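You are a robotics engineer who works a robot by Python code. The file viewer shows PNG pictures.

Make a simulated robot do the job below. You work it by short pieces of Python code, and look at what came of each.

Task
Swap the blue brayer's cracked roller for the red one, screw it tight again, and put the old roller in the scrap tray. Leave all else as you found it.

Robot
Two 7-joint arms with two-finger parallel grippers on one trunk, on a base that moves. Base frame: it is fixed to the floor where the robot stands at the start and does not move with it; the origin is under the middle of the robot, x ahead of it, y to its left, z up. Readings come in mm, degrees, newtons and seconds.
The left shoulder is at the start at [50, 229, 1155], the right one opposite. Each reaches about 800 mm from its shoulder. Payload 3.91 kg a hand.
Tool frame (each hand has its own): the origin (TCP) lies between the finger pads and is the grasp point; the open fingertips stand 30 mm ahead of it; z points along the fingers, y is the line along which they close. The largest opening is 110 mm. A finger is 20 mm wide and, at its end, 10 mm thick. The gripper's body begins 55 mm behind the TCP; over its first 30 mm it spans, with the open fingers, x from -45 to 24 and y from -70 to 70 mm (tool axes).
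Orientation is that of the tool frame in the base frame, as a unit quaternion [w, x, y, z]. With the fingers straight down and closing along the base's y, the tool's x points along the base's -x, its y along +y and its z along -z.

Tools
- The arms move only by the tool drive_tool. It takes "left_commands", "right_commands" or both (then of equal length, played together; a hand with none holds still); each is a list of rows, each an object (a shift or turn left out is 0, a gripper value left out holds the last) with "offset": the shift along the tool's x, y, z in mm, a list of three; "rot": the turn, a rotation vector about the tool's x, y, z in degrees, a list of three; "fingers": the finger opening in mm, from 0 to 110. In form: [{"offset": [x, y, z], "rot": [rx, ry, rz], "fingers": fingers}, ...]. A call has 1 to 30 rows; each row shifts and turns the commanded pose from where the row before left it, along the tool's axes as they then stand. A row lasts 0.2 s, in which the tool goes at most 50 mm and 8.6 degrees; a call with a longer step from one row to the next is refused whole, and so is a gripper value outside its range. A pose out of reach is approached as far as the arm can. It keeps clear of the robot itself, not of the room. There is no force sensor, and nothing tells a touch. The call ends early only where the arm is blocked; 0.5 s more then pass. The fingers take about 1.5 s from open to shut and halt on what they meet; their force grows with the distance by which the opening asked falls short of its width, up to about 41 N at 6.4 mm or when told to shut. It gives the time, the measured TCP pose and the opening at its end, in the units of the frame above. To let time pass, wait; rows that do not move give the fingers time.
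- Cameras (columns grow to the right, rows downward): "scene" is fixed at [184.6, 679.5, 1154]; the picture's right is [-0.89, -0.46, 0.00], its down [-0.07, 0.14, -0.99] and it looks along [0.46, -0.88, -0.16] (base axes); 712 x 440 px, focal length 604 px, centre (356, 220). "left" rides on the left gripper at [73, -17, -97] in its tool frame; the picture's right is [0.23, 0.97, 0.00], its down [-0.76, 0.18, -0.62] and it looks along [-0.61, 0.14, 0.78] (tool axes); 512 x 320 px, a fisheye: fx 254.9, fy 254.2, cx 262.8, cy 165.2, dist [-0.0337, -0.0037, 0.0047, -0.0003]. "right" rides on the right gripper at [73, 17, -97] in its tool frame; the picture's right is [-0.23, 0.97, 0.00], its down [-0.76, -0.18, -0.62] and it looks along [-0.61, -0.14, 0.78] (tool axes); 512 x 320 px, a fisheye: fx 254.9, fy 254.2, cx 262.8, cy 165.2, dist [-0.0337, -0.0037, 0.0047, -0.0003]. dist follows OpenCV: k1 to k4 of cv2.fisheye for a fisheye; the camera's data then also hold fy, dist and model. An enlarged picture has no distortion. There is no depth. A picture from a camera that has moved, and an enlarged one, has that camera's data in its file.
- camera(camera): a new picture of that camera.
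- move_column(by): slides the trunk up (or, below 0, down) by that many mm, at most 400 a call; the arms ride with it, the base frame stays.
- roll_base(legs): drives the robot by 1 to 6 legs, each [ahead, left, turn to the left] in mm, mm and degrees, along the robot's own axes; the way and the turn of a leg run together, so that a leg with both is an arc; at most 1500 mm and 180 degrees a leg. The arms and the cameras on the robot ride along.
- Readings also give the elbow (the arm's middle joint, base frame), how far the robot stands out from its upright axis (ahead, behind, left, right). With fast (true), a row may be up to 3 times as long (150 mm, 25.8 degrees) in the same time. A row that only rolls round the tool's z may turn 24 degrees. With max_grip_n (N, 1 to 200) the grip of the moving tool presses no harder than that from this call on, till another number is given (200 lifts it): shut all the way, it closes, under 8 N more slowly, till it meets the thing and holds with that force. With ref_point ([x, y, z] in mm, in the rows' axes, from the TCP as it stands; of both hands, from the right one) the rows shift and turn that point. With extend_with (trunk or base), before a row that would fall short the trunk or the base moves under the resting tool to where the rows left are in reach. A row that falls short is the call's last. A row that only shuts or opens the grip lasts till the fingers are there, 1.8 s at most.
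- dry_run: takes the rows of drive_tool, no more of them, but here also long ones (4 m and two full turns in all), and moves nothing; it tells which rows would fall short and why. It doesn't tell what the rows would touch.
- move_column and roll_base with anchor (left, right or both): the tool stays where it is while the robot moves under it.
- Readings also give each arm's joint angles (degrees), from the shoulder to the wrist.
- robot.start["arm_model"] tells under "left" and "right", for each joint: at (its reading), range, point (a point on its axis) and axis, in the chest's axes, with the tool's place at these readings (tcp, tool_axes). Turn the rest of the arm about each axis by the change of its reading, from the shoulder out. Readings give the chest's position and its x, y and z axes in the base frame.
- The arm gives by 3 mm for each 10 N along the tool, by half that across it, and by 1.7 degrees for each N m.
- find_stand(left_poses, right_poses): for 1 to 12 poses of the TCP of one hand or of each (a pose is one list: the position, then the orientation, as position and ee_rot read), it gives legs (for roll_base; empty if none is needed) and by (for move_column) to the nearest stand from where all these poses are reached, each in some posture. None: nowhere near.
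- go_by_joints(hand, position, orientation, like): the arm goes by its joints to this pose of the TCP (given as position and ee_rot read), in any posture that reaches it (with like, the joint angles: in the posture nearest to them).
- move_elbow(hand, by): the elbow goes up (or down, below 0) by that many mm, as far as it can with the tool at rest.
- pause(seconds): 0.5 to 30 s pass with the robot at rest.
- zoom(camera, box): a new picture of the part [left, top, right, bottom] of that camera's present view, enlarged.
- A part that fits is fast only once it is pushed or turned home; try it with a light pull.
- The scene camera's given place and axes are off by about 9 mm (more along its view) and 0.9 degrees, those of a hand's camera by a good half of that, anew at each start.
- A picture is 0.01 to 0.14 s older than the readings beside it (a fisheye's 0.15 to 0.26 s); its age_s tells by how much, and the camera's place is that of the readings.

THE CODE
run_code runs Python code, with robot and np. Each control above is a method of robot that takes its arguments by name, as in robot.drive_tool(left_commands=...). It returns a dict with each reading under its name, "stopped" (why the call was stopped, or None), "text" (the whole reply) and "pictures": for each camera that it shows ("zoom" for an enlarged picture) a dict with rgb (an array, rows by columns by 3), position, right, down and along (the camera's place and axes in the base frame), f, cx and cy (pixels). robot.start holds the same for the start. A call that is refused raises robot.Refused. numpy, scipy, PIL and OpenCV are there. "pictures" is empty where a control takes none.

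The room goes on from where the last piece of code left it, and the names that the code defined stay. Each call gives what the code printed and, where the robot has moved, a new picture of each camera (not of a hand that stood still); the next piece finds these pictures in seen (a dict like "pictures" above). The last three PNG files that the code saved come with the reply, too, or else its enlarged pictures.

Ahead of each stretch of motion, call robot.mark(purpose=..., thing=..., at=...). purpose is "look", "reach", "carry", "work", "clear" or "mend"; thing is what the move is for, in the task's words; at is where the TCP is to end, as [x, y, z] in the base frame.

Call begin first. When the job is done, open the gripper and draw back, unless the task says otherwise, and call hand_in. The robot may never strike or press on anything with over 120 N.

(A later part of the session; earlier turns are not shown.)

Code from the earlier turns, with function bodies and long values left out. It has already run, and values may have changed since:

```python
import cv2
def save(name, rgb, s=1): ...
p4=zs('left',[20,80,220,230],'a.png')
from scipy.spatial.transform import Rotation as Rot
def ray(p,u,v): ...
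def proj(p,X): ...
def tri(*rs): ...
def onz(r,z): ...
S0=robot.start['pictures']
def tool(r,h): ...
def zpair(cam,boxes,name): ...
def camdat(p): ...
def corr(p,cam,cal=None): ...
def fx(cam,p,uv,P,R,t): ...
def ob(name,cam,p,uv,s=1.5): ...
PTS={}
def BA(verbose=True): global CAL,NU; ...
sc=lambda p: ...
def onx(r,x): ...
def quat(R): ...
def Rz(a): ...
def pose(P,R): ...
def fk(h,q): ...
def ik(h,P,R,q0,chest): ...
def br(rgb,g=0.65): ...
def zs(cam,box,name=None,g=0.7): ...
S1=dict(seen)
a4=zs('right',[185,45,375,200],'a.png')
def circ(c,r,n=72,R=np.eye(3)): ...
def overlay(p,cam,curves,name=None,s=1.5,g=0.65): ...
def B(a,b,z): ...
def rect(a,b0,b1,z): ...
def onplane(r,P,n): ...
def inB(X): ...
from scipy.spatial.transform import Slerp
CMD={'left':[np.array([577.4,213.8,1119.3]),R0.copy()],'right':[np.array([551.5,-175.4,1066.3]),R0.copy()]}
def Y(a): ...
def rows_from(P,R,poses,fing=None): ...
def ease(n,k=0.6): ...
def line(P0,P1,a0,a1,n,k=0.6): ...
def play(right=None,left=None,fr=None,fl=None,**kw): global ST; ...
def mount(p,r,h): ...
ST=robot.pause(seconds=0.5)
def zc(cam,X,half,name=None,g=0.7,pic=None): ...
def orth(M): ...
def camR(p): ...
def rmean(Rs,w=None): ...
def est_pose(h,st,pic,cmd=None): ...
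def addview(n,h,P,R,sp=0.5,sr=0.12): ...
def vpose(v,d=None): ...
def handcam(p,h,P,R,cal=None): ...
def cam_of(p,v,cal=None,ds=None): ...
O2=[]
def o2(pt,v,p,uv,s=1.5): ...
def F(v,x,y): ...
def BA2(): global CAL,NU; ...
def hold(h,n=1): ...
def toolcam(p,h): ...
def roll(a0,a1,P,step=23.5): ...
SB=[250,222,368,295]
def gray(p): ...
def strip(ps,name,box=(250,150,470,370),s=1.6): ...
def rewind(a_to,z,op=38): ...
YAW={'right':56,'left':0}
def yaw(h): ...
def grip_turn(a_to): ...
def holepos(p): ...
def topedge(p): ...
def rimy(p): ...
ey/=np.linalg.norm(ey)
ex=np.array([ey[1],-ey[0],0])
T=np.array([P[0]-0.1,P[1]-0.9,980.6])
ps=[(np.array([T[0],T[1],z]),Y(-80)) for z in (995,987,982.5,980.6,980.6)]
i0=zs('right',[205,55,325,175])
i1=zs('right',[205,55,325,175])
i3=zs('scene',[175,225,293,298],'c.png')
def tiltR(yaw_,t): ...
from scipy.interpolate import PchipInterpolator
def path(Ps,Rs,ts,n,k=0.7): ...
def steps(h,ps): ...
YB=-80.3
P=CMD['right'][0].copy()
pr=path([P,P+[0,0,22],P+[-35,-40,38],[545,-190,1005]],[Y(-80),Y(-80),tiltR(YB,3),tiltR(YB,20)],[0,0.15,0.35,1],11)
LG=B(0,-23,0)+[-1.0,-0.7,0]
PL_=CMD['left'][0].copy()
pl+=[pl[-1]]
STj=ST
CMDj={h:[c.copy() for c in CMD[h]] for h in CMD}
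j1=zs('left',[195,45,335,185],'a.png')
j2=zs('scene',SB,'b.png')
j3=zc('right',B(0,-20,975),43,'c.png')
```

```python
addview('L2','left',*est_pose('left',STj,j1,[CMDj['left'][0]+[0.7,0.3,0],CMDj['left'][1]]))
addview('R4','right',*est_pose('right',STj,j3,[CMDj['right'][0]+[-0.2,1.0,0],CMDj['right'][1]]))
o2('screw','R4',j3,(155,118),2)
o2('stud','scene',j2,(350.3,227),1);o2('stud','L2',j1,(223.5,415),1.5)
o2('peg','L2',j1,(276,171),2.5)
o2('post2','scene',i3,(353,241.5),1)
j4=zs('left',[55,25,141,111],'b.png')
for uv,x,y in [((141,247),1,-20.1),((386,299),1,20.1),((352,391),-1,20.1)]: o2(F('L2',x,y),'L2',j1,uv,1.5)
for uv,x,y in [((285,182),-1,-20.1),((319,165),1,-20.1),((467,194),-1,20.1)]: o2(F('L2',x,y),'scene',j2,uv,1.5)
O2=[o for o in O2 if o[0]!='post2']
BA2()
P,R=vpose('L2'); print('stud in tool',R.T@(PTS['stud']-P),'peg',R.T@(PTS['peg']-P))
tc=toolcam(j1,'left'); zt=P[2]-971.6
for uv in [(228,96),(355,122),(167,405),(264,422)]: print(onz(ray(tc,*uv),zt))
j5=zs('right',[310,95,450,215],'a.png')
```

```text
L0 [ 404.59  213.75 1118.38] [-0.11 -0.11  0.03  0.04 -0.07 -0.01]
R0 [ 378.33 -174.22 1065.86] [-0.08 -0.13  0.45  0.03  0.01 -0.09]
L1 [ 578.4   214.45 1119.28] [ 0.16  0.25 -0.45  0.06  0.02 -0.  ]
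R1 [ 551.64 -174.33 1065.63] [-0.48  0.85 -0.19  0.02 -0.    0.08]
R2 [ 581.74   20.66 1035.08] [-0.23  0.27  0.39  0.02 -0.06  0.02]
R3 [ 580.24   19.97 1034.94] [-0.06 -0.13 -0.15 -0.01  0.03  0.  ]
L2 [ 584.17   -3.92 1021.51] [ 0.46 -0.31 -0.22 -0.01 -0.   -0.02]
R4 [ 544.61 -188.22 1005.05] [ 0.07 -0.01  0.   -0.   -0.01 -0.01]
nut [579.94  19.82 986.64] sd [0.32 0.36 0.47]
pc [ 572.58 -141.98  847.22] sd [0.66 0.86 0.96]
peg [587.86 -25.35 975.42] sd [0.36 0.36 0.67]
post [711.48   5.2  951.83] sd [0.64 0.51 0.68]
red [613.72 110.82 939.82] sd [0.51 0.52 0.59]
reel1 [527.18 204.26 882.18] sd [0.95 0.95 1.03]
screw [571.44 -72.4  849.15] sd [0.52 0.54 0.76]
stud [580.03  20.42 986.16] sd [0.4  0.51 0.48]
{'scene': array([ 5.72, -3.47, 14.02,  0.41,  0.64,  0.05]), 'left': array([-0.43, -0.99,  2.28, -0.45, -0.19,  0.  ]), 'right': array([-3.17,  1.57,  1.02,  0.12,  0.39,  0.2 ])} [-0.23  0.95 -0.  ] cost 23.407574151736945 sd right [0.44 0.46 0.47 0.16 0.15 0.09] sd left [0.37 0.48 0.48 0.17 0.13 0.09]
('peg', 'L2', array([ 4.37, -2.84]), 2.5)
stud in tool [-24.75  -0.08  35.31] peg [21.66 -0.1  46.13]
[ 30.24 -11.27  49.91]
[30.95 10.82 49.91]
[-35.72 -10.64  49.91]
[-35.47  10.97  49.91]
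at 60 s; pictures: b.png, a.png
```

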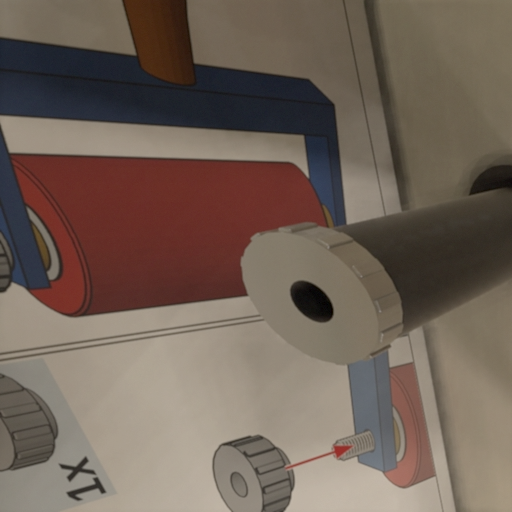

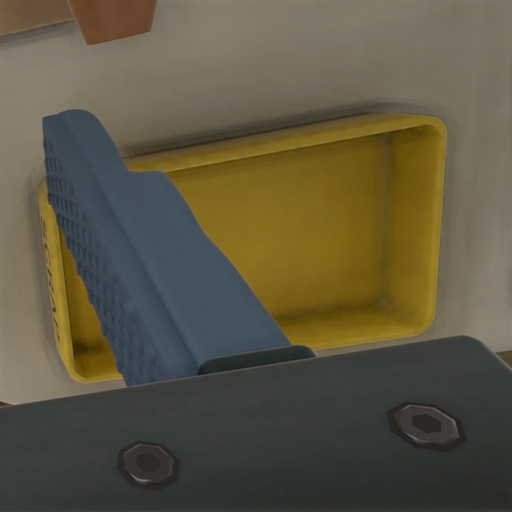

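```python
P=CMD['left'][0].copy(); T=np.array([P[0],P[1]+0.5,993.8]); ARM_CMD=T.copy()
ps=line(P,T,99.7,99.7,3,0.8); ps+=[ps[-1]]*2
play(left=ps,fl=[34,None,None,None,0])
LB=[195,55,335,195]
k1=zs('left',LB,'a.png'); k2=zs('scene',SB,'b.png')
```

```text
left t 61.9 P [583.2  -3.9 993.8] err [ 0.02 -0.68  0.  ] rot err [-0.18  0.15  0.03] grip 21.1 J [102.5  14.8 -98.8  98.2 -78.7  82.8   1.5] chest z 1153.4
at 62 s; pictures: scene, left, a.png, b.png
```

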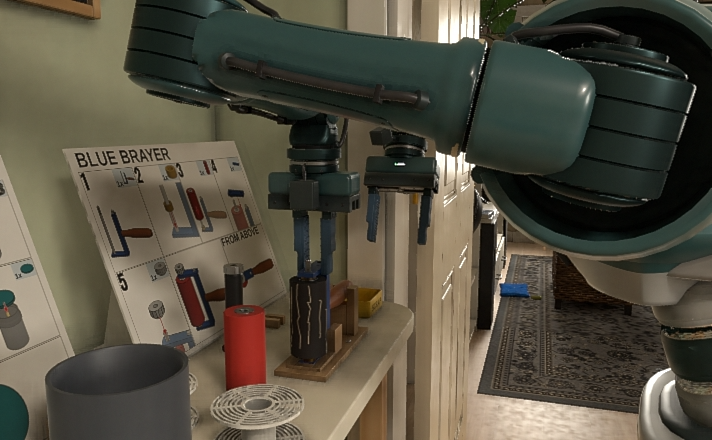

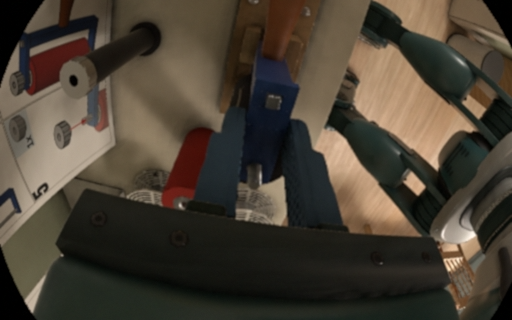

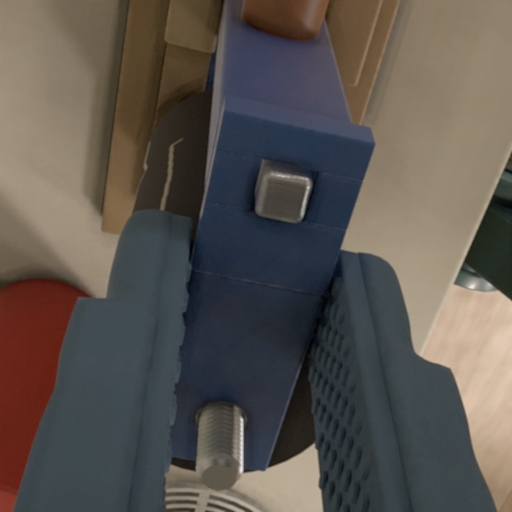

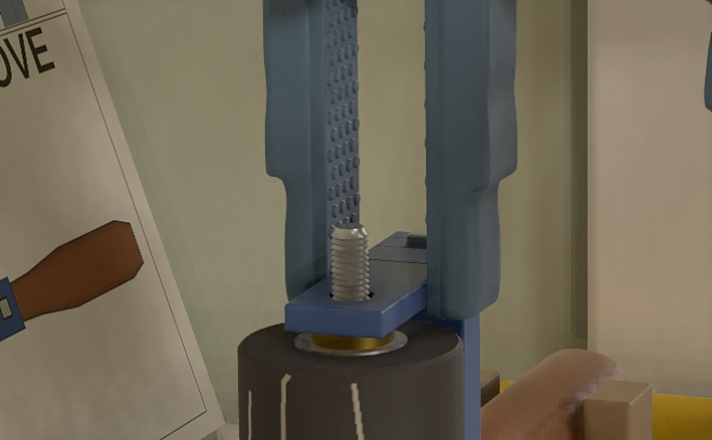

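```python
robot.mark(purpose='carry',thing='top arm, off the axle',at=[584,-3,1027])
P=CMD['left'][0].copy()
ps=[(P+[0,0,dz],Y(99.7)) for dz in (2,6,12,20,28,33,33,33)]
play(left=ps)
l1=zs('left',LB,'a.png'); l2=zs('scene',SB,'b.png'); l3=zs('scene',[230,255,400,390],'c.png')
```

```text
left t 63.6 P [ 584.4   -3.6 1027.9] err [ 1.22 -0.38  1.1 ] rot err [-0.18  0.15  0.03] grip 21.1 J [105.2  15.  -96.1  97.2 -75.6  86.    0.6] chest z 1153.3
at 64 s; pictures: scene, left, a.png, b.png, c.png
```

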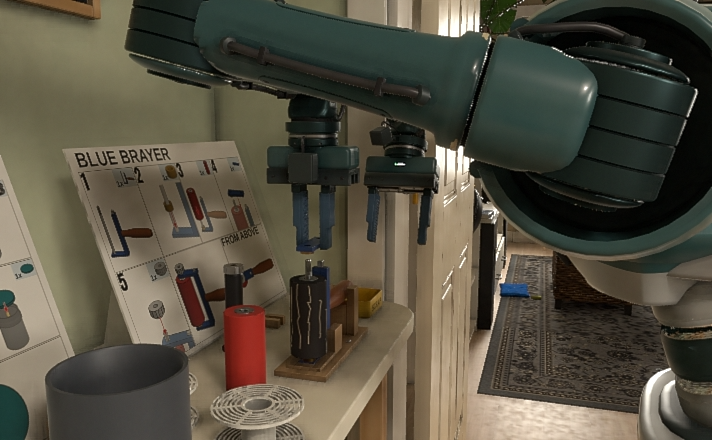

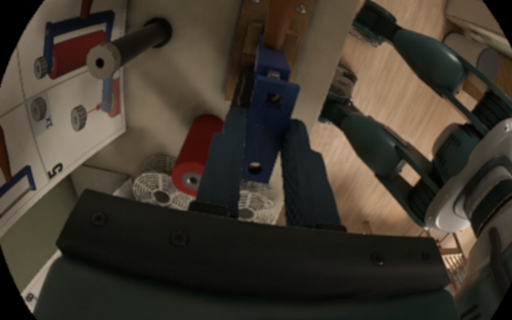

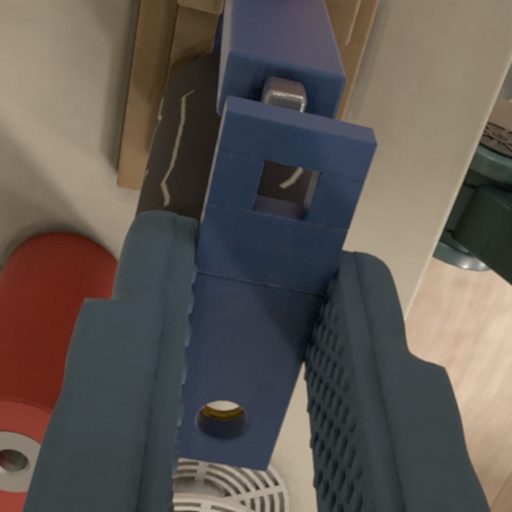

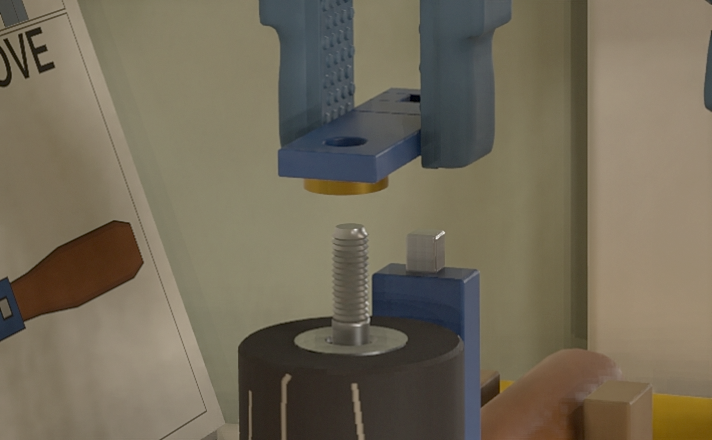

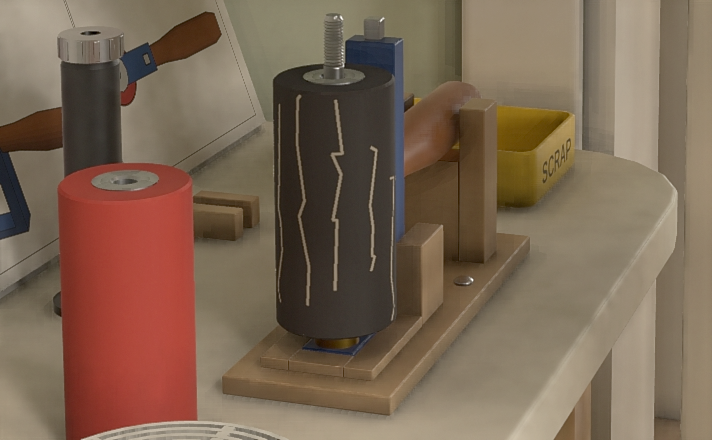

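```python
AX=np.array([580.05,20.2,986.3])
ROFF=np.array([-0.3,1.0,0.0])
RG=tiltR(YB,45); zh=RG[:,2]
G_OLD=B(0,0,943.5)-16*zh-ROFF; print(G_OLD)
P=CMD['left'][0].copy(); ARM_HOVER=P.copy()
pl=path([P,P+[-6,60,18],[555,335,1065]],[Y(99.7)]*3,[0,0.2,1],11,0.7)
P=CMD['right'][0].copy(); PRE=G_OLD+[0,0,32]-14*zh
pr=hold('right',2)+path([P,B(-8,-105,1008),PRE],[tiltR(YB,20),tiltR(YB,35),RG],[0,0.58,1],10,0.7); pr+=[pr[-1]]*2
print(steps('right',pr),steps('left',pl))
print(robot.dry_run(right_commands=rows_from(*CMD['right'],pr+line(PRE,PRE,0,0,0)+[(G_OLD,RG),(G_OLD+[0,0,136],RG)]),left_commands=rows_from(*CMD['left'],pl+[pl[-1]]*(len(pr)+2-len(pl))))['text'])
robot.mark(purpose='reach',thing='cracked roller',at=list(map(float,G_OLD)))
play(right=pr,left=pl)
STm=ST; CMDm=[c.copy() for c in CMD['right']]
m1=zs('right',[185,50,345,210],'a.png'); m2=zs('scene',SB,'b.png'); print(ST['right_elbow'],ST['left_elbow'])
```

```text
[582.26   8.05 954.81]
(np.float64(25.607393864228328), np.float64(3.4551724137930964)) (np.float64(41.7217433899229), np.float64(0.0))
every row is in reach
right t 66.7 P [584.   -1.3 996. ] err [ 0.08  0.41 -0.71] rot err [-0.09 -0.04  0.12] grip 67.8 J [ 78.2  37.5 -80.1 106.9 -72.2  57.8 -38.3] chest z 1155.1
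left t 66.7 P [ 554.9  334.9 1064. ] err [-0.1 -0.1 -1. ] rot err [-0.18  0.15  0.03] grip 21.1 J [110.1  73.1 -94.2 114.8 -78.2 101.1 -37.7] chest z 1155.1
[476.6, -403.1, 1106.9] [325.2, 519.0, 1192.0]
at 67 s; pictures: scene, right, left, a.png, b.png
```

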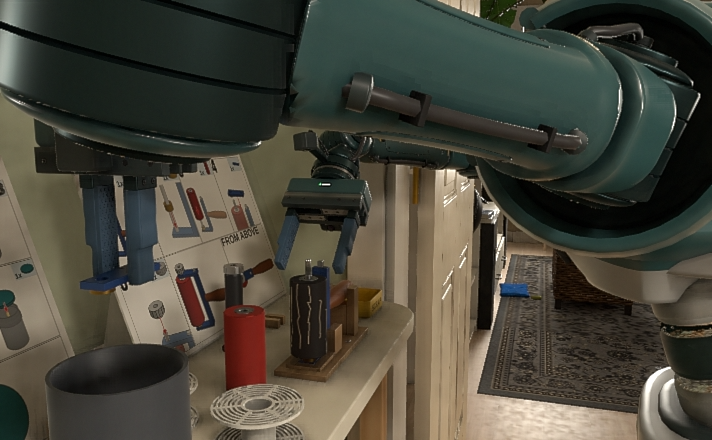

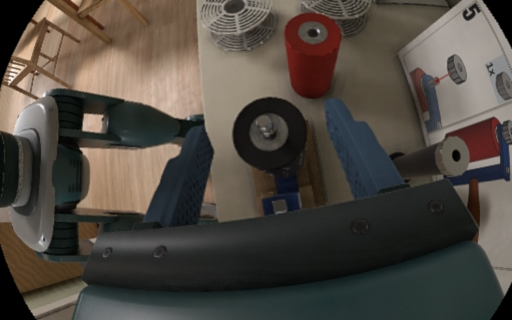

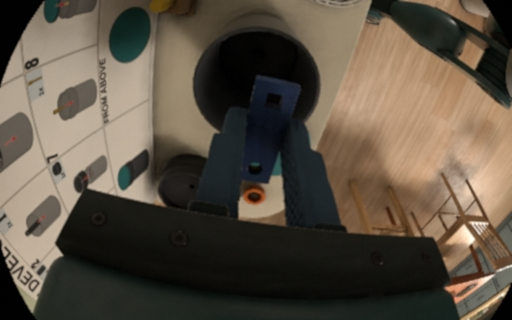

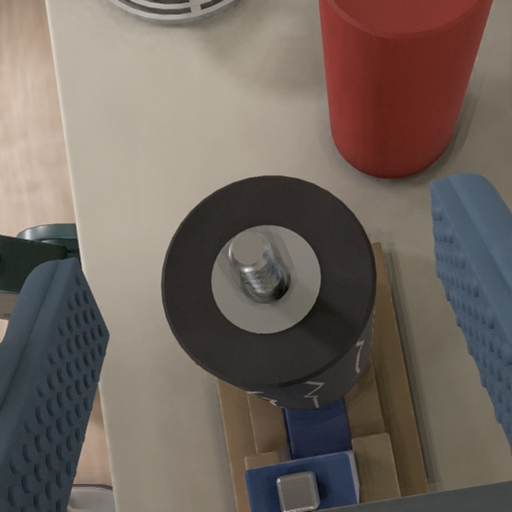

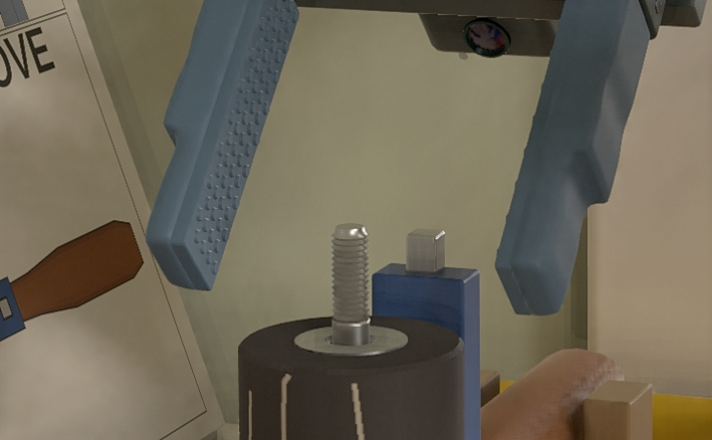

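```python
m3=zs('right',[268,2,358,92],'a.png')
addview('R5','right',*est_pose('right',STm,m1,[CMDm[0]+ROFF,CMDm[1]]))
def blobc(p,box,fn):
    x0,y0,x1,y1=box; m=fn(p['rgb'][y0:y1,x0:x1].astype(float)).astype(np.uint8)
    m=cv2.morphologyEx(m,cv2.MORPH_OPEN,np.ones((3,3),np.uint8))
    cs,_=cv2.findContours(m,cv2.RETR_EXTERNAL,cv2.CHAIN_APPROX_NONE); c=max(cs,key=cv2.contourArea)
    (u,v),ax,an=cv2.fitEllipse(cv2.convexHull(c) if False else c); return np.array([u+x0+.5,v+y0+.5]),ax
rc=blobc(m3,(160,100,360,260),lambda a:(a[...,0]<a[...,1]*1.5)); print(rc)
o2('red','R5',m3,rc[0],1.5); o2('stud','R5',m1,(247,246),1.5); o2('peg','R5',m1,(298,491),2)
o2('oldtop','R5',m1,(266,279.5),1); o2('oldtop','scene',m2,(351,340),1)
BA2()
P,R=vpose('R5'); print('roller top rel',inB(PTS['oldtop']),'TCP',inB(P),'cmd',inB(CMDm[0]), R.T@(PTS['oldtop']-P), R.T@(PTS['stud']-P))
c=cam_of(j5,'R4')
for uv in [(443,117),(432,336),(72,382),(433,128),(421,323)]: print('tray',inB(onz(ray(c,*uv),869)))
for uv in [(386,140),(383,303)]: print('tray floor',inB(onz(ray(c,*uv),843)))
c=cam_of(a4,'R1'); print([inB(onz(ray(c,*uv),869)) for uv in [(49,268),(186,217),(264,398),(151,432)]])
```

```text
(array([232.51, 214.37]), (103.57394409179688, 136.64707946777344))
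L0 [ 404.57  213.76 1118.41] [-0.12 -0.1   0.06  0.04 -0.07 -0.02]
R0 [ 378.26 -174.22 1065.81] [-0.16 -0.13  0.4   0.03  0.02 -0.09]
L1 [ 578.41  214.46 1119.29] [ 0.17  0.26 -0.44  0.06  0.02 -0.01]
R1 [ 551.51 -174.27 1065.81] [-0.6   0.91 -0.01  0.04 -0.    0.08]
R2 [ 581.76   20.7  1035.16] [-0.21  0.31  0.48  0.02 -0.07  0.03]
R3 [ 580.26   20.03 1034.94] [-0.05 -0.07 -0.15 -0.    0.03  0.01]
L2 [ 584.11   -3.8  1021.62] [ 0.41 -0.19 -0.11 -0.01 -0.   -0.02]
R4 [ 544.68 -188.13 1005.08] [ 0.14  0.08  0.03  0.02 -0.02 -0.01]
R5 [584.    -0.72 996.31] [ 0.05 -0.35 -0.27 -0.05  0.02  0.02]
nut [579.96  19.9  986.83] sd [0.29 0.32 0.45]
oldtop [580.28  20.02 961.7 ] sd [0.33 0.38 0.47]
pc [ 572.72 -141.95  847.31] sd [0.63 0.85 0.95]
peg [587.95 -25.18 975.55] sd [0.31 0.32 0.65]
post [711.43   5.32 952.12] sd [0.59 0.48 0.65]
red [613.92 110.93 940.08] sd [0.39 0.43 0.52]
reel1 [527.34 204.25 882.27] sd [0.92 0.94 1.01]
screw [571.56 -72.48 849.26] sd [0.5  0.52 0.75]
stud [579.9   20.62 986.39] sd [0.31 0.37 0.45]
{'scene': array([ 5.67, -3.56, 13.83,  0.41,  0.65,  0.08]), 'left': array([-0.43, -1.01,  2.22, -0.49, -0.19, -0.  ]), 'right': array([-3.13,  1.46,  0.99,  0.05,  0.38,  0.2 ])} [-0.23  0.93 -0.11] cost 26.092099046691672 sd right [0.38 0.43 0.46 0.15 0.13 0.09] sd left [0.37 0.48 0.47 0.17 0.13 0.09]
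roller top rel [  0.19  -0.21 961.7 ] TCP [  0.36 -21.29 996.31] cmd [  0.12 -22.25 996.71] [-9.45 -0.1  39.4 ] [ 8.42 -0.39 22.35]
tray [ 118.37 -220.52  869.  ]
tray [ 118.07 -305.43  869.  ]
tray [ -20.39 -300.36  869.  ]
tray [ 115.25 -223.72  869.  ]
tray [ 113.89 -299.06  869.  ]
tray floor [ 115.94 -230.82  843.  ]
tray floor [ 116.1  -300.56  843.  ]
[array([ -18.19, -298.77,  869.  ]), array([ -15.78, -216.64,  869.  ]), array([ 118.73, -219.79,  869.  ]), array([ 117.31, -301.68,  869.  ])]
at 67 s; pictures: a.png
```

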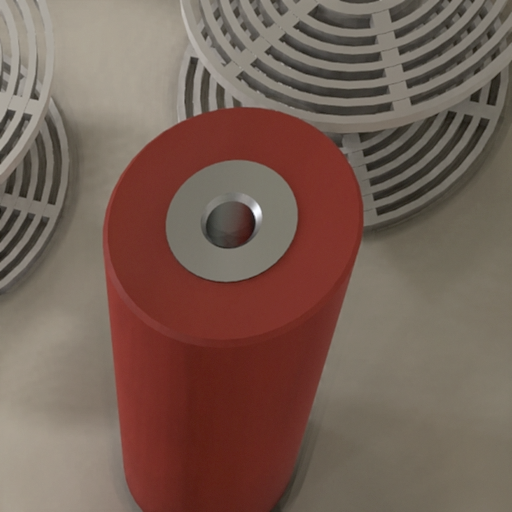

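```python
O2=[o for o in O2 if not(o[0]=='red' and o[1]=='R5')]
rc=blobc(m3,(155,148,310,295),lambda a:(a[...,0]<a[...,1]*1.5)); print(rc); o2('red','R5',m3,rc[0],1.5)
ps=path([CMD['right'][0],G_OLD],[RG,RG],[0,1],4,0.8); ps+=[ps[-1]]*2
play(right=ps,fr=[None,60,None,None,None,0])
n1=zs('right',[185,60,345,220],'a.png'); n2=zs('scene',[230,255,400,390],'b.png')
```

```text
(array([231.85, 221.05]), (118.13202667236328, 133.57839965820312))
right t 68.8 P [582.4   8.7 954.5] err [ 0.14  0.65 -0.31] rot err [-0.07  0.02  0.42] grip 47.4 J [ 74.6  36.1 -83.5 105.5 -75.6  53.5 -40.2] chest z 1156.5
at 69 s; pictures: scene, right, a.png, b.png
```

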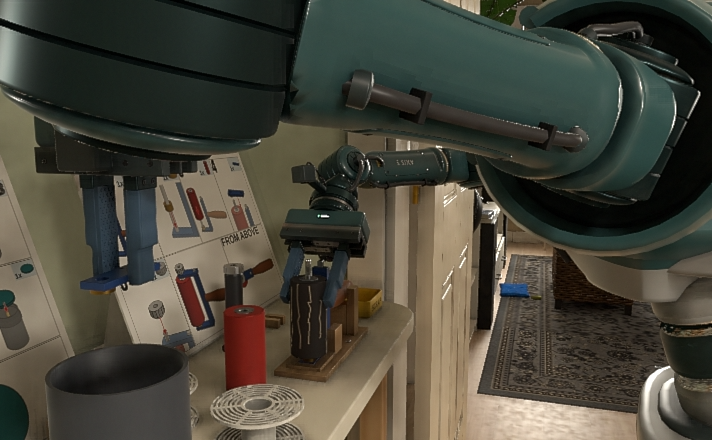

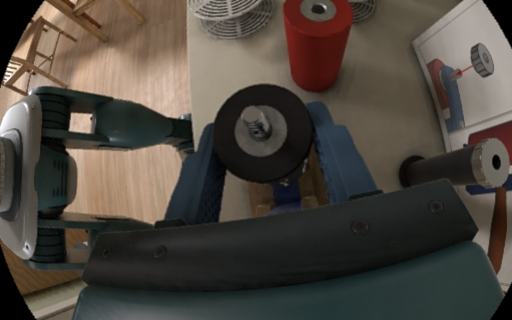

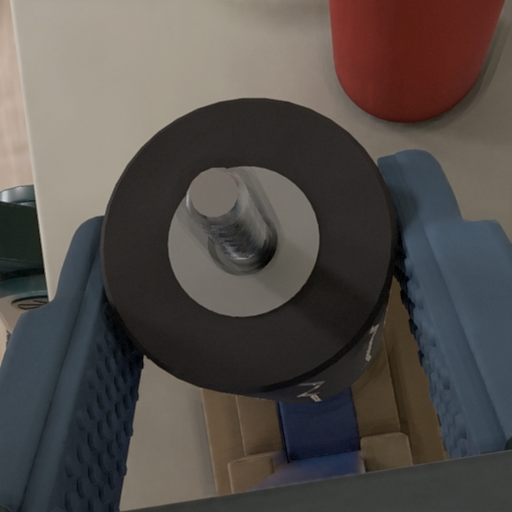

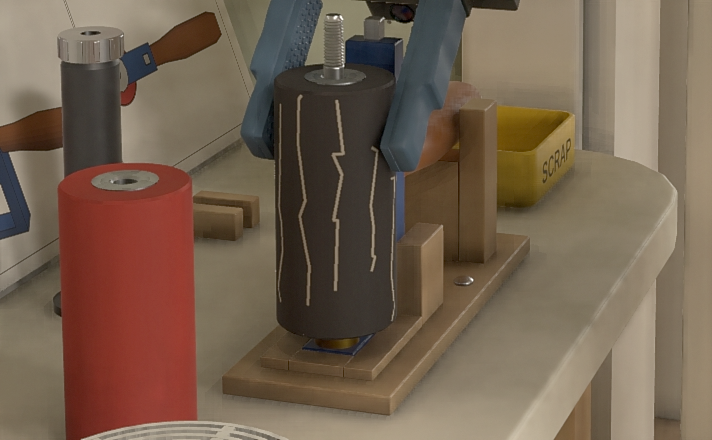

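```python
robot.mark(purpose='carry',thing='cracked roller, to the scrap tray',at=[640,-232,880])
ps=[(G_OLD+[0,0,dz],RG) for dz in (3,9,18,29,38,44)]
play(right=ps)
BB=[230,255,400,390]
n3=zs('scene',BB,'b.png')
```

```text
right t 70.4 P [582.1   8.5 997.4] err [-0.16  0.45 -1.41] rot err [-0.21  0.08  0.44] grip 47.4 J [ 78.7  36.2 -80.7 106.7 -72.8  57.2 -37.1] chest z 1156.5
at 70 s; pictures: scene, right, b.png
```

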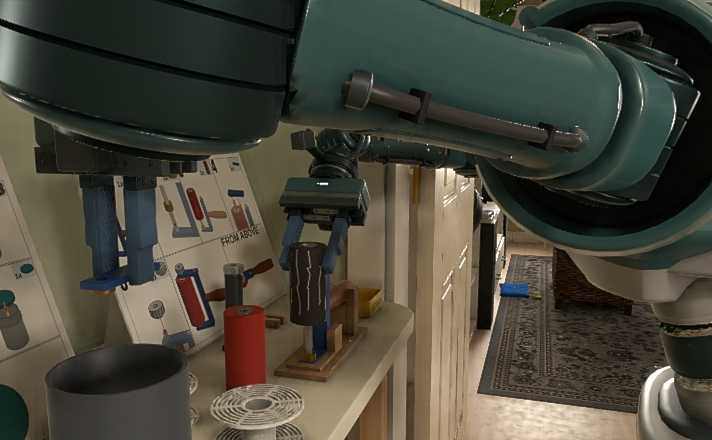

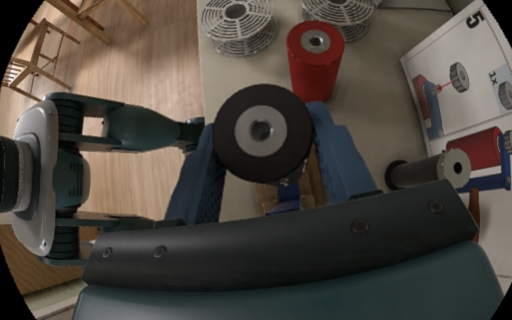

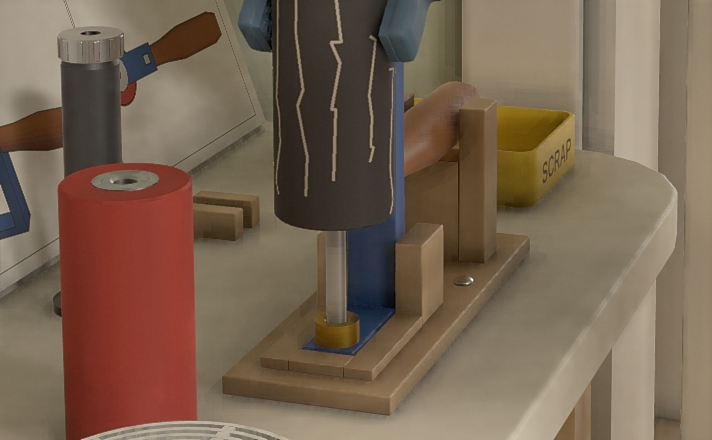

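```python
ps=[(G_OLD+[0,0,dz],RG) for dz in (50,62,77,92,107,120,131,138,138)]
play(right=ps)
n4=zs('scene',[240,150,430,290],'b.png'); n5=zs('right',[185,60,345,220])
def bearing(c,uv):
    o,d=ray(c,*uv); return o[:2],d[:2]/np.linalg.norm(d[:2])
def inter(b1,b2):
    t=np.linalg.solve(np.stack([b1[1],-b2[1]],1),b2[0]-b1[0]); return b1[0]+t[0]*b1[1]
cS=sc(S0['scene'])
# vertical-line overlays at trial positions
def vline(a,b): return np.array([B(a,b,z) for z in np.linspace(0,1150,60)])
for uv in [(62,345),(22,505)]: print('far edge',inB(np.append(inter(bearing(cam_of(a4,'R1'),uv),bearing(cS,(347,250))),0)))
for uv in [(88,222),(3,287)]: print('far edge L0 x R1',inB(np.append(inter(bearing(cam_of(p4,'L0'),uv),bearing(cam_of(a4,'R1'),(40,430))),0)))
for uv in [(8,255),(2,215),(20,150),(60,118),(120,66),(165,500),(62,345)]: print('bench edge',uv,inB(onz(ray(cam_of(a4,'R1'),*uv),840)))
save('a.png',br(S0['right']['rgb'][40:240,120:300]),4.5); save('c.png',br(S1['right']['rgb'][20:240,80:280]),4.5)
```

```text
right t 72.4 P [ 581.5    9.6 1091.8] err [-0.76  1.55 -1.01] rot err [-0.21  0.08  0.44] grip 47.4 J [ 87.6  34.9 -74.2 105.5 -65.6  65.3 -31.5] chest z 1156.5
far edge [  62.04 -351.47    0.  ]
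far edge [  58.8  -341.49    0.  ]
far edge L0 x R1 [   0.67 -288.15    0.  ]
far edge L0 x R1 [  34.37 -320.94    0.  ]
bench edge (8, 255) [ -24.27 -330.27  840.  ]
bench edge (2, 215) [ -46.81 -318.92  840.  ]
bench edge (20, 150) [ -73.69 -288.81  840.  ]
bench edge (60, 118) [ -79.39 -260.55  840.  ]
bench edge (120, 66) [ -88.88 -220.52  840.  ]
bench edge (165, 500) [ 217.37 -339.2   840.  ]
bench edge (62, 345) [  45.58 -335.15  840.  ]
at 72 s; pictures: scene, right, b.png, a.png, c.png
```

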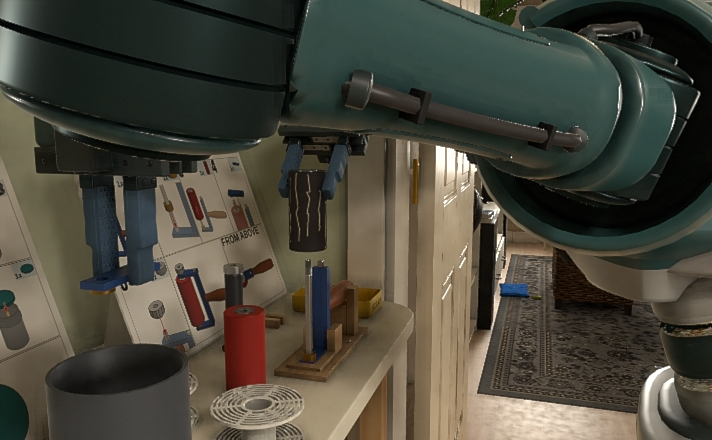

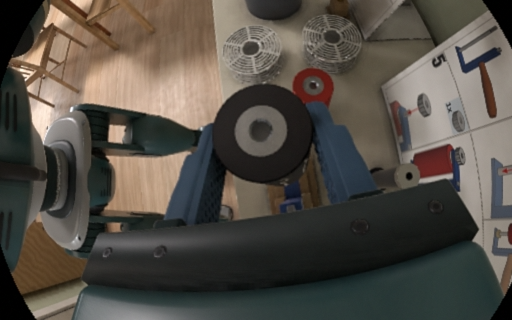

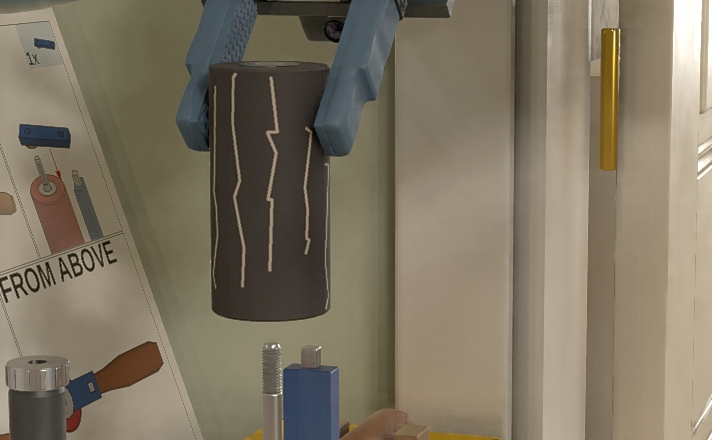

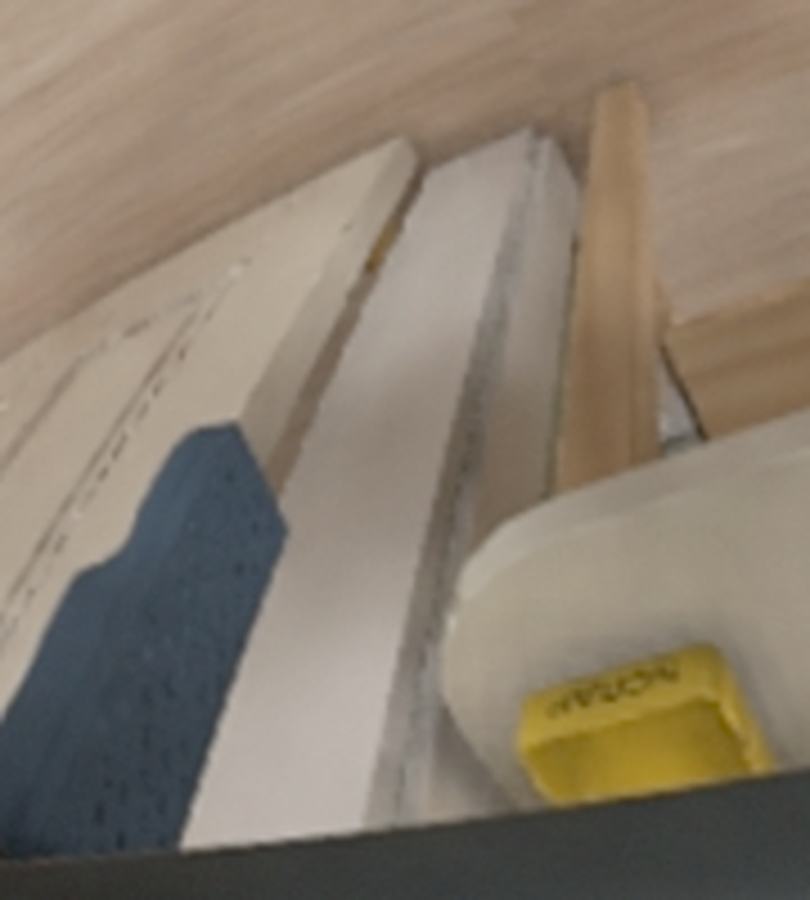

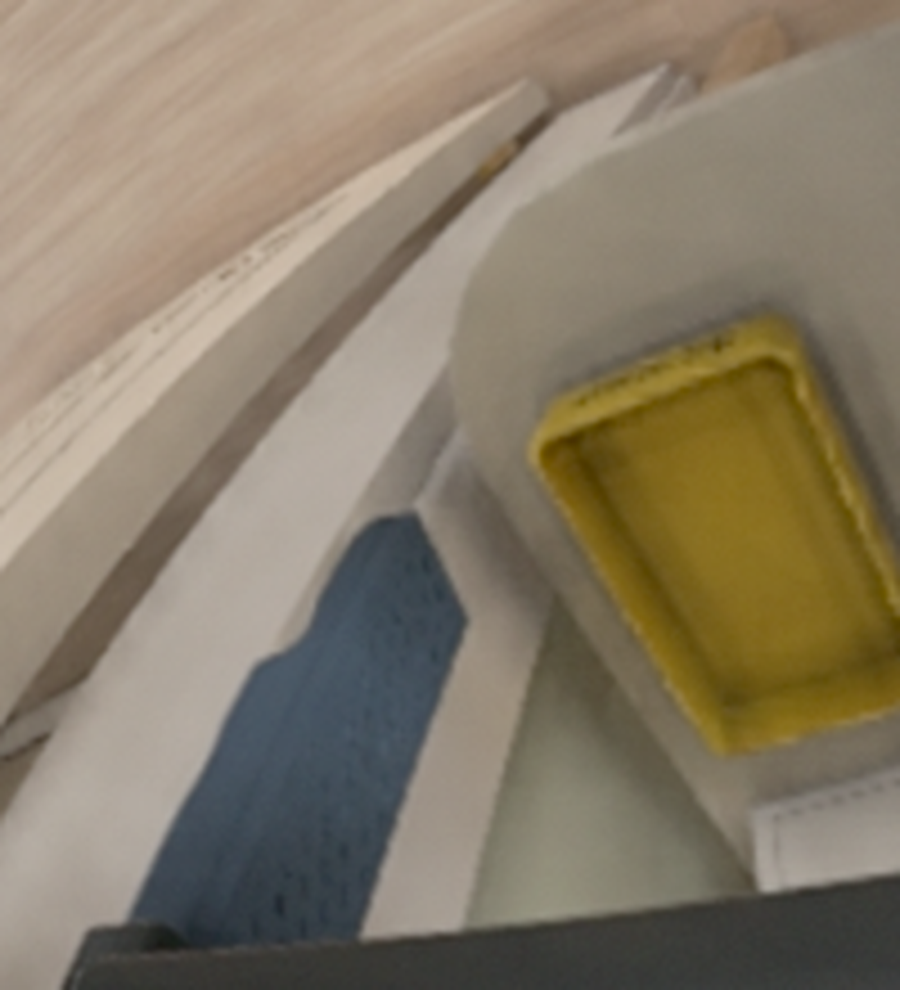

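```python
def boxpts(x,y,z,n=5): return np.array([[a,b,c] for a in np.linspace(*x,n) for b in np.linspace(*y,n) for c in np.linspace(*z,n)])
def hand_pts(w,side=1):
    return {'fing':np.vstack([boxpts((-10,10),(s*w/2,s*(w/2+10)),(0,30),3) for s in(-1,1)]+[boxpts((-10,10),(s*w/2,s*(w/2+15)),(-55,2),3) for s in(-1,1)]),
     'body':np.vstack([boxpts((-45,24),(-66,66),(-110,-55)),boxpts((-45,45),(-45,45),(-235,-110))]),'cam':boxpts((55,100),(side*17-22,side*17+22),(-130,-80),3)}
dT=np.array([-1,0,1])/2**.5; topT=np.array([12.9,0,3.1]); nT=np.array([1,0,1])/2**.5
ROLL=np.array([topT+l*dT+24*(np.cos(t)*nT+np.sin(t)*np.array([0,1,0])) for l in np.linspace(0,100.5,6) for t in np.linspace(0,2*np.pi,16,endpoint=False)])
OBST={'axle':((-4,4),(-4,4),(840,987)),'column':((-11,11),(-55,-38),(840,976)),'handle':((-32,32),(-168,-54),(840,928)),'casing':((-22,70),(-480,-341),(0,2000)),'post':((113,143),(-52,-22),(840,963)),'red':((24,74),(58,109),(840,941)),'bench':((-88,260),(-335,600),(800,840))}
def clear(ps,parts):
    out={}
    for i,(P,R) in enumerate(ps):
        for pn,pts in parts.items():
            W=P+pts@R.T; Q=np.stack([(W-AX)@ex,(W-AX)@ey,W[:,2]],1)
            for on,bx in OBST.items():
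                lo,hi=np.array(bx).T; d=np.linalg.norm(np.maximum(np.maximum(lo-Q,Q-hi),0),axis=1).min()
                if d<out.get((pn,on),(45,))[0]: out[(pn,on)]=(round(float(d),1),i)
    return out
def path2(Ps,yts,ts,n,k=0.7):
    f=PchipInterpolator(ts,np.array(Ps,float)); g=PchipInterpolator(ts,np.array(yts,float))
    return [(f(min(s,1)),tiltR(*g(min(s,1)))) for s in ease(n,k)]
P=CMD['right'][0].copy()
ps=path2([P,B(2,-95,1082),B(5,-200,1010),B(7,-257,932)-ROFF],[(YB,45),(-54,19),(-19,-13),(8.3,-36)],[0,0.3,0.67,1],18,0.45); ps+=[ps[-1]]*2
print(steps('right',ps)); print(clear(ps,dict(hand_pts(48),roll=ROLL)))
print(robot.dry_run(right_commands=rows_from(*CMD['right'],ps+[(B(7,-257,884),tiltR(8.3,-40))]))['text'])
q=np.array(ST['right_joint angles'])
for P_,R_ in ps[::3]:
    q,e,el=ik('right',P_,R_,q,np.array(ST['chest position'])); print(q,round(e,1),el,P_-190*R_[:,2])
```

```text
(np.float64(25.38347357757675), np.float64(8.949428566321783))
{('roll', 'axle'): (9.4, 1), ('roll', 'column'): (12.8, 3), ('roll', 'handle'): (33.0, 8), ('fing', 'handle'): (34.6, 13), ('body', 'casing'): (16.9, 19), ('fing', 'casing'): (43.7, 17), ('body', 'handle'): (42.7, 19), ('roll', 'bench'): (42.5, 19)}
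every row is in reach
[ 88.71  34.63 -74.21 103.7  -64.29  69.55 -34.57] 0.0 [ 490.65 -389.15 1155.91] [ 611.84 -125.25 1233.82]
[ 92.93  32.88 -76.19  97.84 -63.34  85.04 -47.34] 0.0 [ 494.87 -380.8  1175.08] [ 631.33 -124.74 1253.82]
[ 96.95  33.2  -80.29  97.49 -70.07  97.01 -64.34] 0.0 [ 492.38 -382.07 1192.49] [ 630.95 -124.07 1260.41]
[ 97.12  40.2  -86.42 108.07 -86.93  96.59 -83.68] 0.0 [ 472.14 -413.68 1188.64] [ 600.   -143.78 1223.02]
[  93.94   50.83  -92.24  120.43 -107.14   86.26  -98.72] 0.0 [ 435.42 -456.53 1170.2 ] [ 558.99 -182.47 1168.23]
[  88.45   61.15  -97.25  126.88 -125.13   71.19 -109.61] 0.0 [ 391.39 -490.76 1149.43] [ 530.25 -226.48 1113.94]
[  85.     65.71  -99.57  127.77 -133.41   61.84 -114.01] 0.0 [ 369.19 -503.26 1140.49] [ 520.1  -249.06 1085.71]
at 72 s; pictures: scene
```

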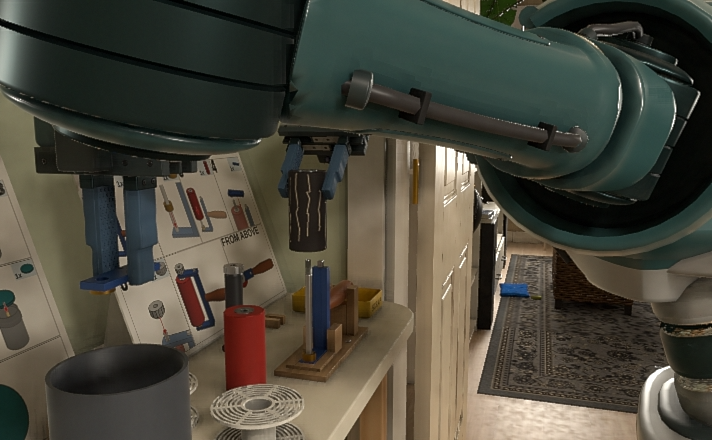

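```python
ps=path2([P,B(2,-95,1090),B(5,-200,1012),B(7,-256,928)-ROFF],[(YB,45),(-54,19),(-19,-13),(8.3,-36)],[0,0.3,0.67,1],19,0.45); ps+=[ps[-1]]*2
print(steps('right',ps),clear(ps,dict(hand_pts(48),roll=ROLL)))
play(right=ps); STo=ST; CMDo=[c.copy() for c in CMD['right']]
o1_=zs('right',[175,20,355,200],'a.png'); o2_=zs('scene',[280,225,430,335],'b.png'); print(ST['right_elbow'])
```

```text
(np.float64(25.553694128346315), np.float64(8.446953324336702)) {('roll', 'axle'): (9.3, 1), ('roll', 'column'): (16.5, 3), ('roll', 'handle'): (39.0, 9), ('fing', 'handle'): (34.5, 14), ('body', 'casing'): (17.9, 20), ('body', 'handle'): (39.0, 20), ('roll', 'bench'): (38.5, 20), ('fing', 'casing'): (44.7, 18)}
right t 76.7 P [ 629.2 -230.6  927.8] err [-1.24  1.35 -0.2 ] rot err [-0.08 -0.    0.12] grip 47.4 J [  82.4   65.2  -97.8  127.6 -134.8   62.3 -113.8] chest z 1156.2
[368.2, -501.8, 1133.9]
at 77 s; pictures: scene, right, a.png, b.png
```

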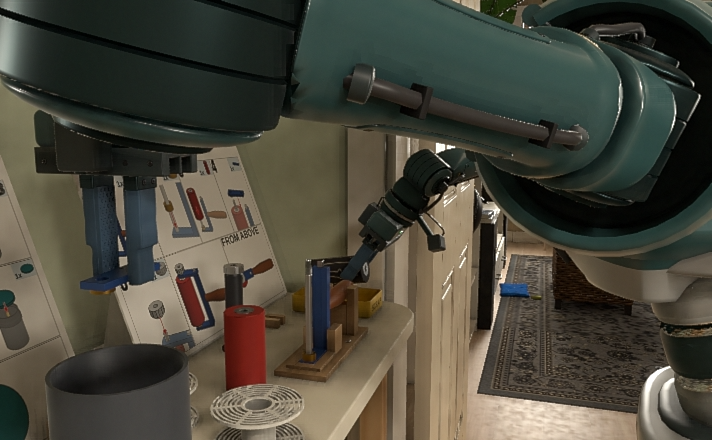

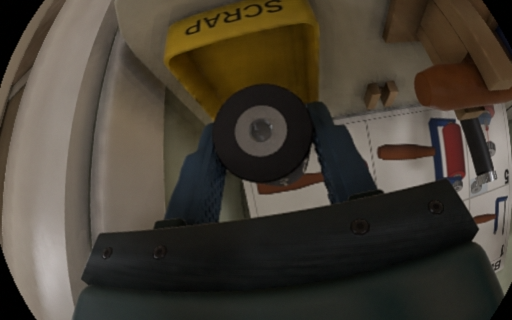

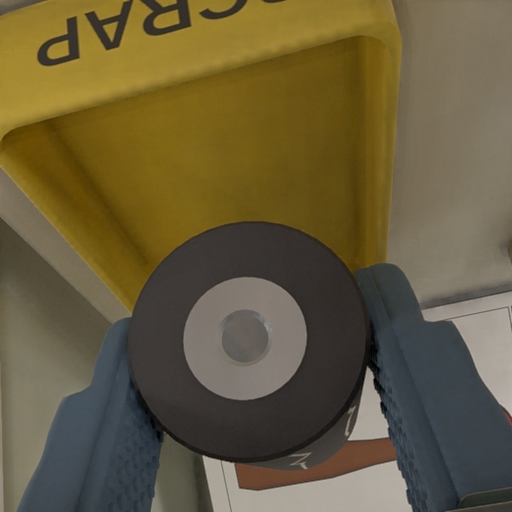

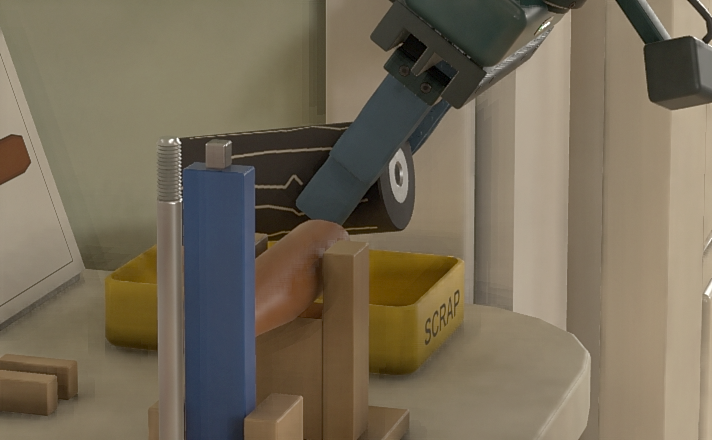

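```python
o3_=zs('right',[150,0,340,150])
Po,Ro=est_pose('right',STo,o1_,[CMDo[0]+ROFF,CMDo[1]]); c=handcam(o3_,'right',Po,Ro); print(inB(Po))
def trayrect(hx,hy,z,c0=(49.5,-260.5),a=-1.4):
    r=Rz(a)[:2,:2]; return np.array([B(*(np.array(c0)+r@np.array(v)),z) for v in [(-hx,-hy),(hx,-hy),(hx,hy),(-hx,hy),(-hx,-hy)]])
cv=[trayrect(69,42,869),trayrect(66,39,869),trayrect(66,39,843),trayrect(69,42,840)]
overlay(dict(c,rgb=o3_['rgb']),None,cv,'a.png',2); overlay(o2_,'scene',cv,'b.png',2);
```

```text
[   6.82 -255.65  926.8 ]
at 77 s; pictures: a.png, b.png
```

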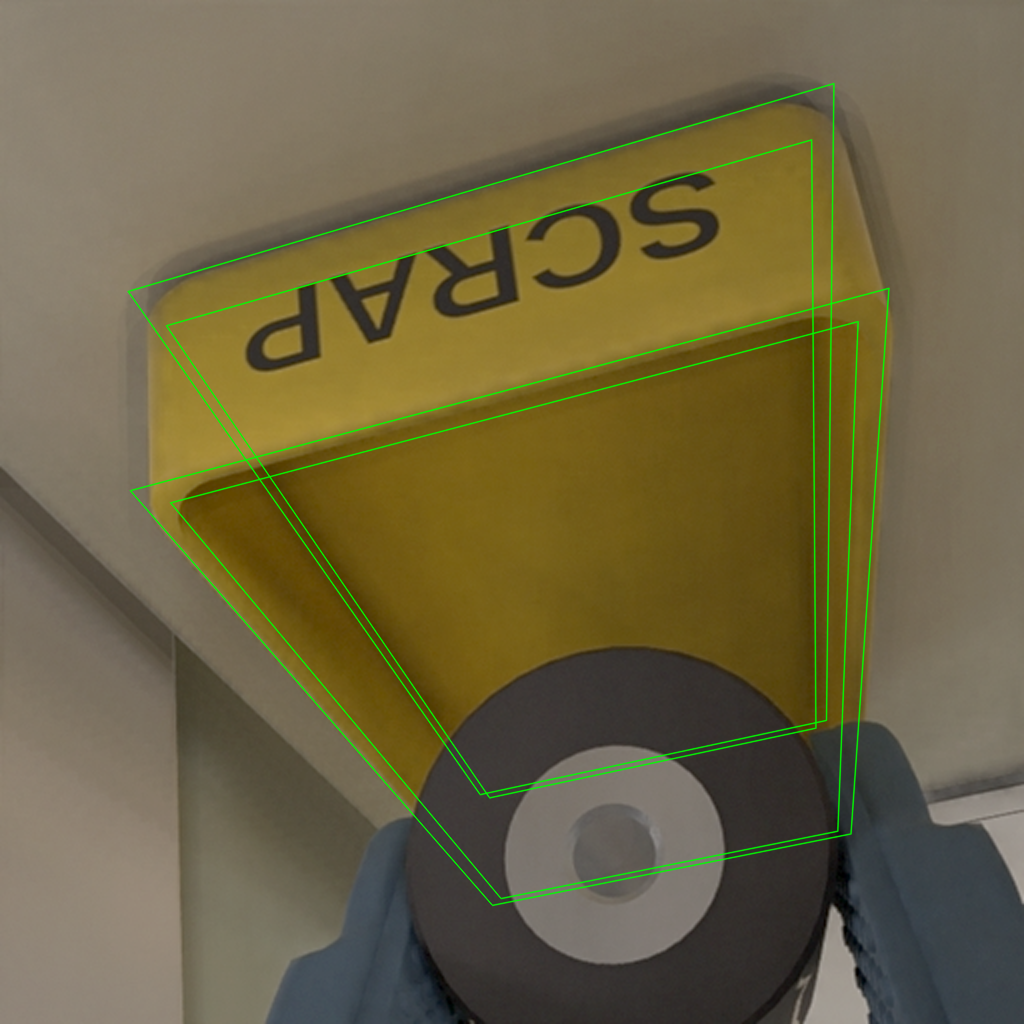

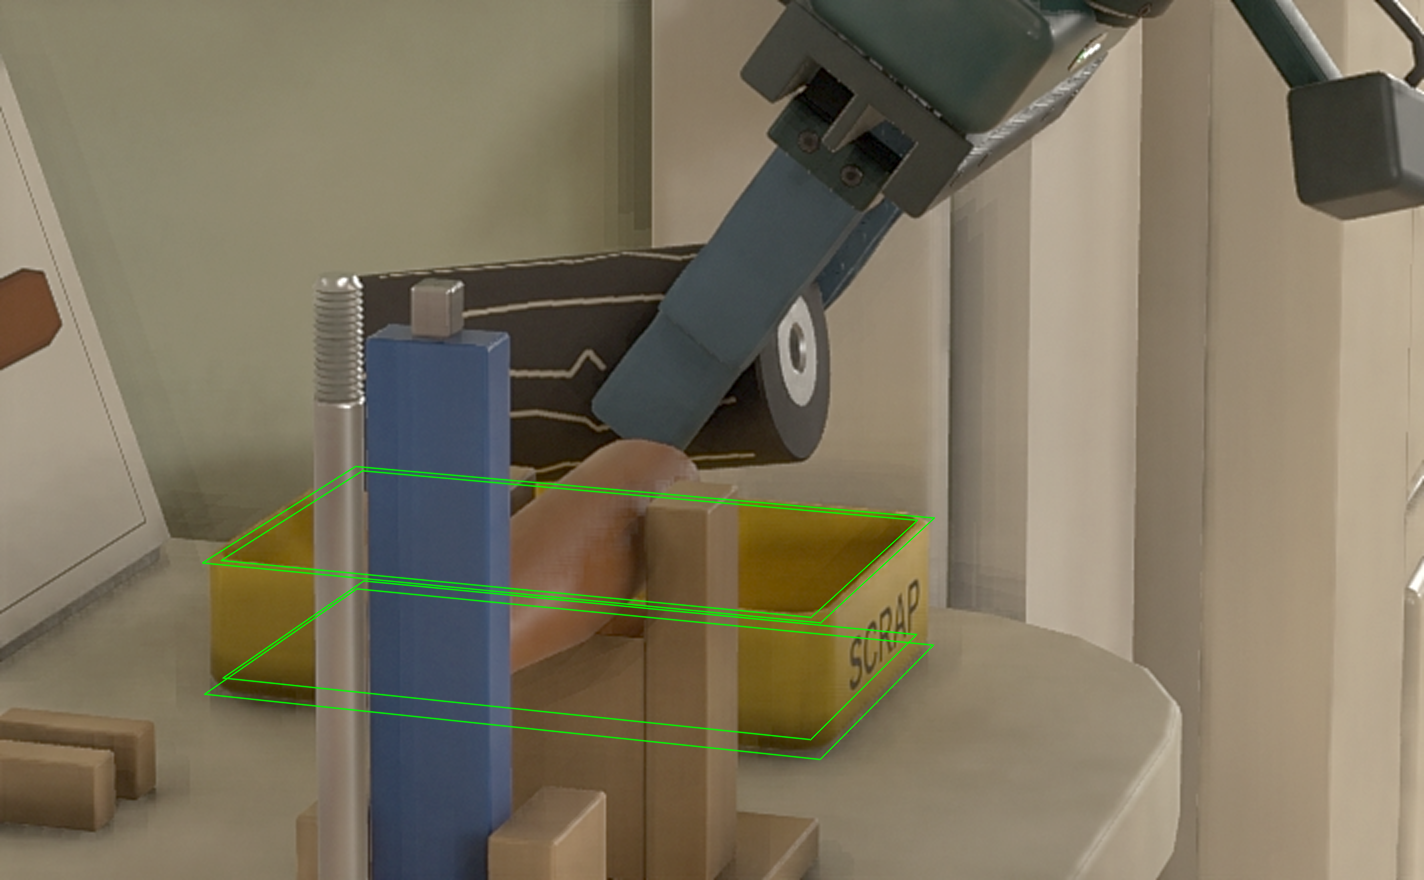

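```python
P=CMD['right'][0].copy(); T=B(6.8,-260,883.6)-ROFF
ps=path2([P,B(6.8,-260,900)-ROFF,T],[(8.3,-36),(8.6,-41),(8.6,-43)],[0,0.55,1],6,0.8); ps+=[ps[-1]]
play(right=ps)
r1=zs('right',[150,30,350,210],'a.png'); r2=zs('scene',[280,245,430,345],'b.png')
```

```text
right t 78.2 P [ 631.2 -236.1  882.4] err [ 0.28 -0.17 -1.2 ] rot err [ 0.02 -0.2   0.16] grip 47.4 J [  72.9   66.  -100.   126.4 -155.    55.1 -104.8] chest z 1156.2
at 78 s; pictures: scene, right, a.png, b.png
```

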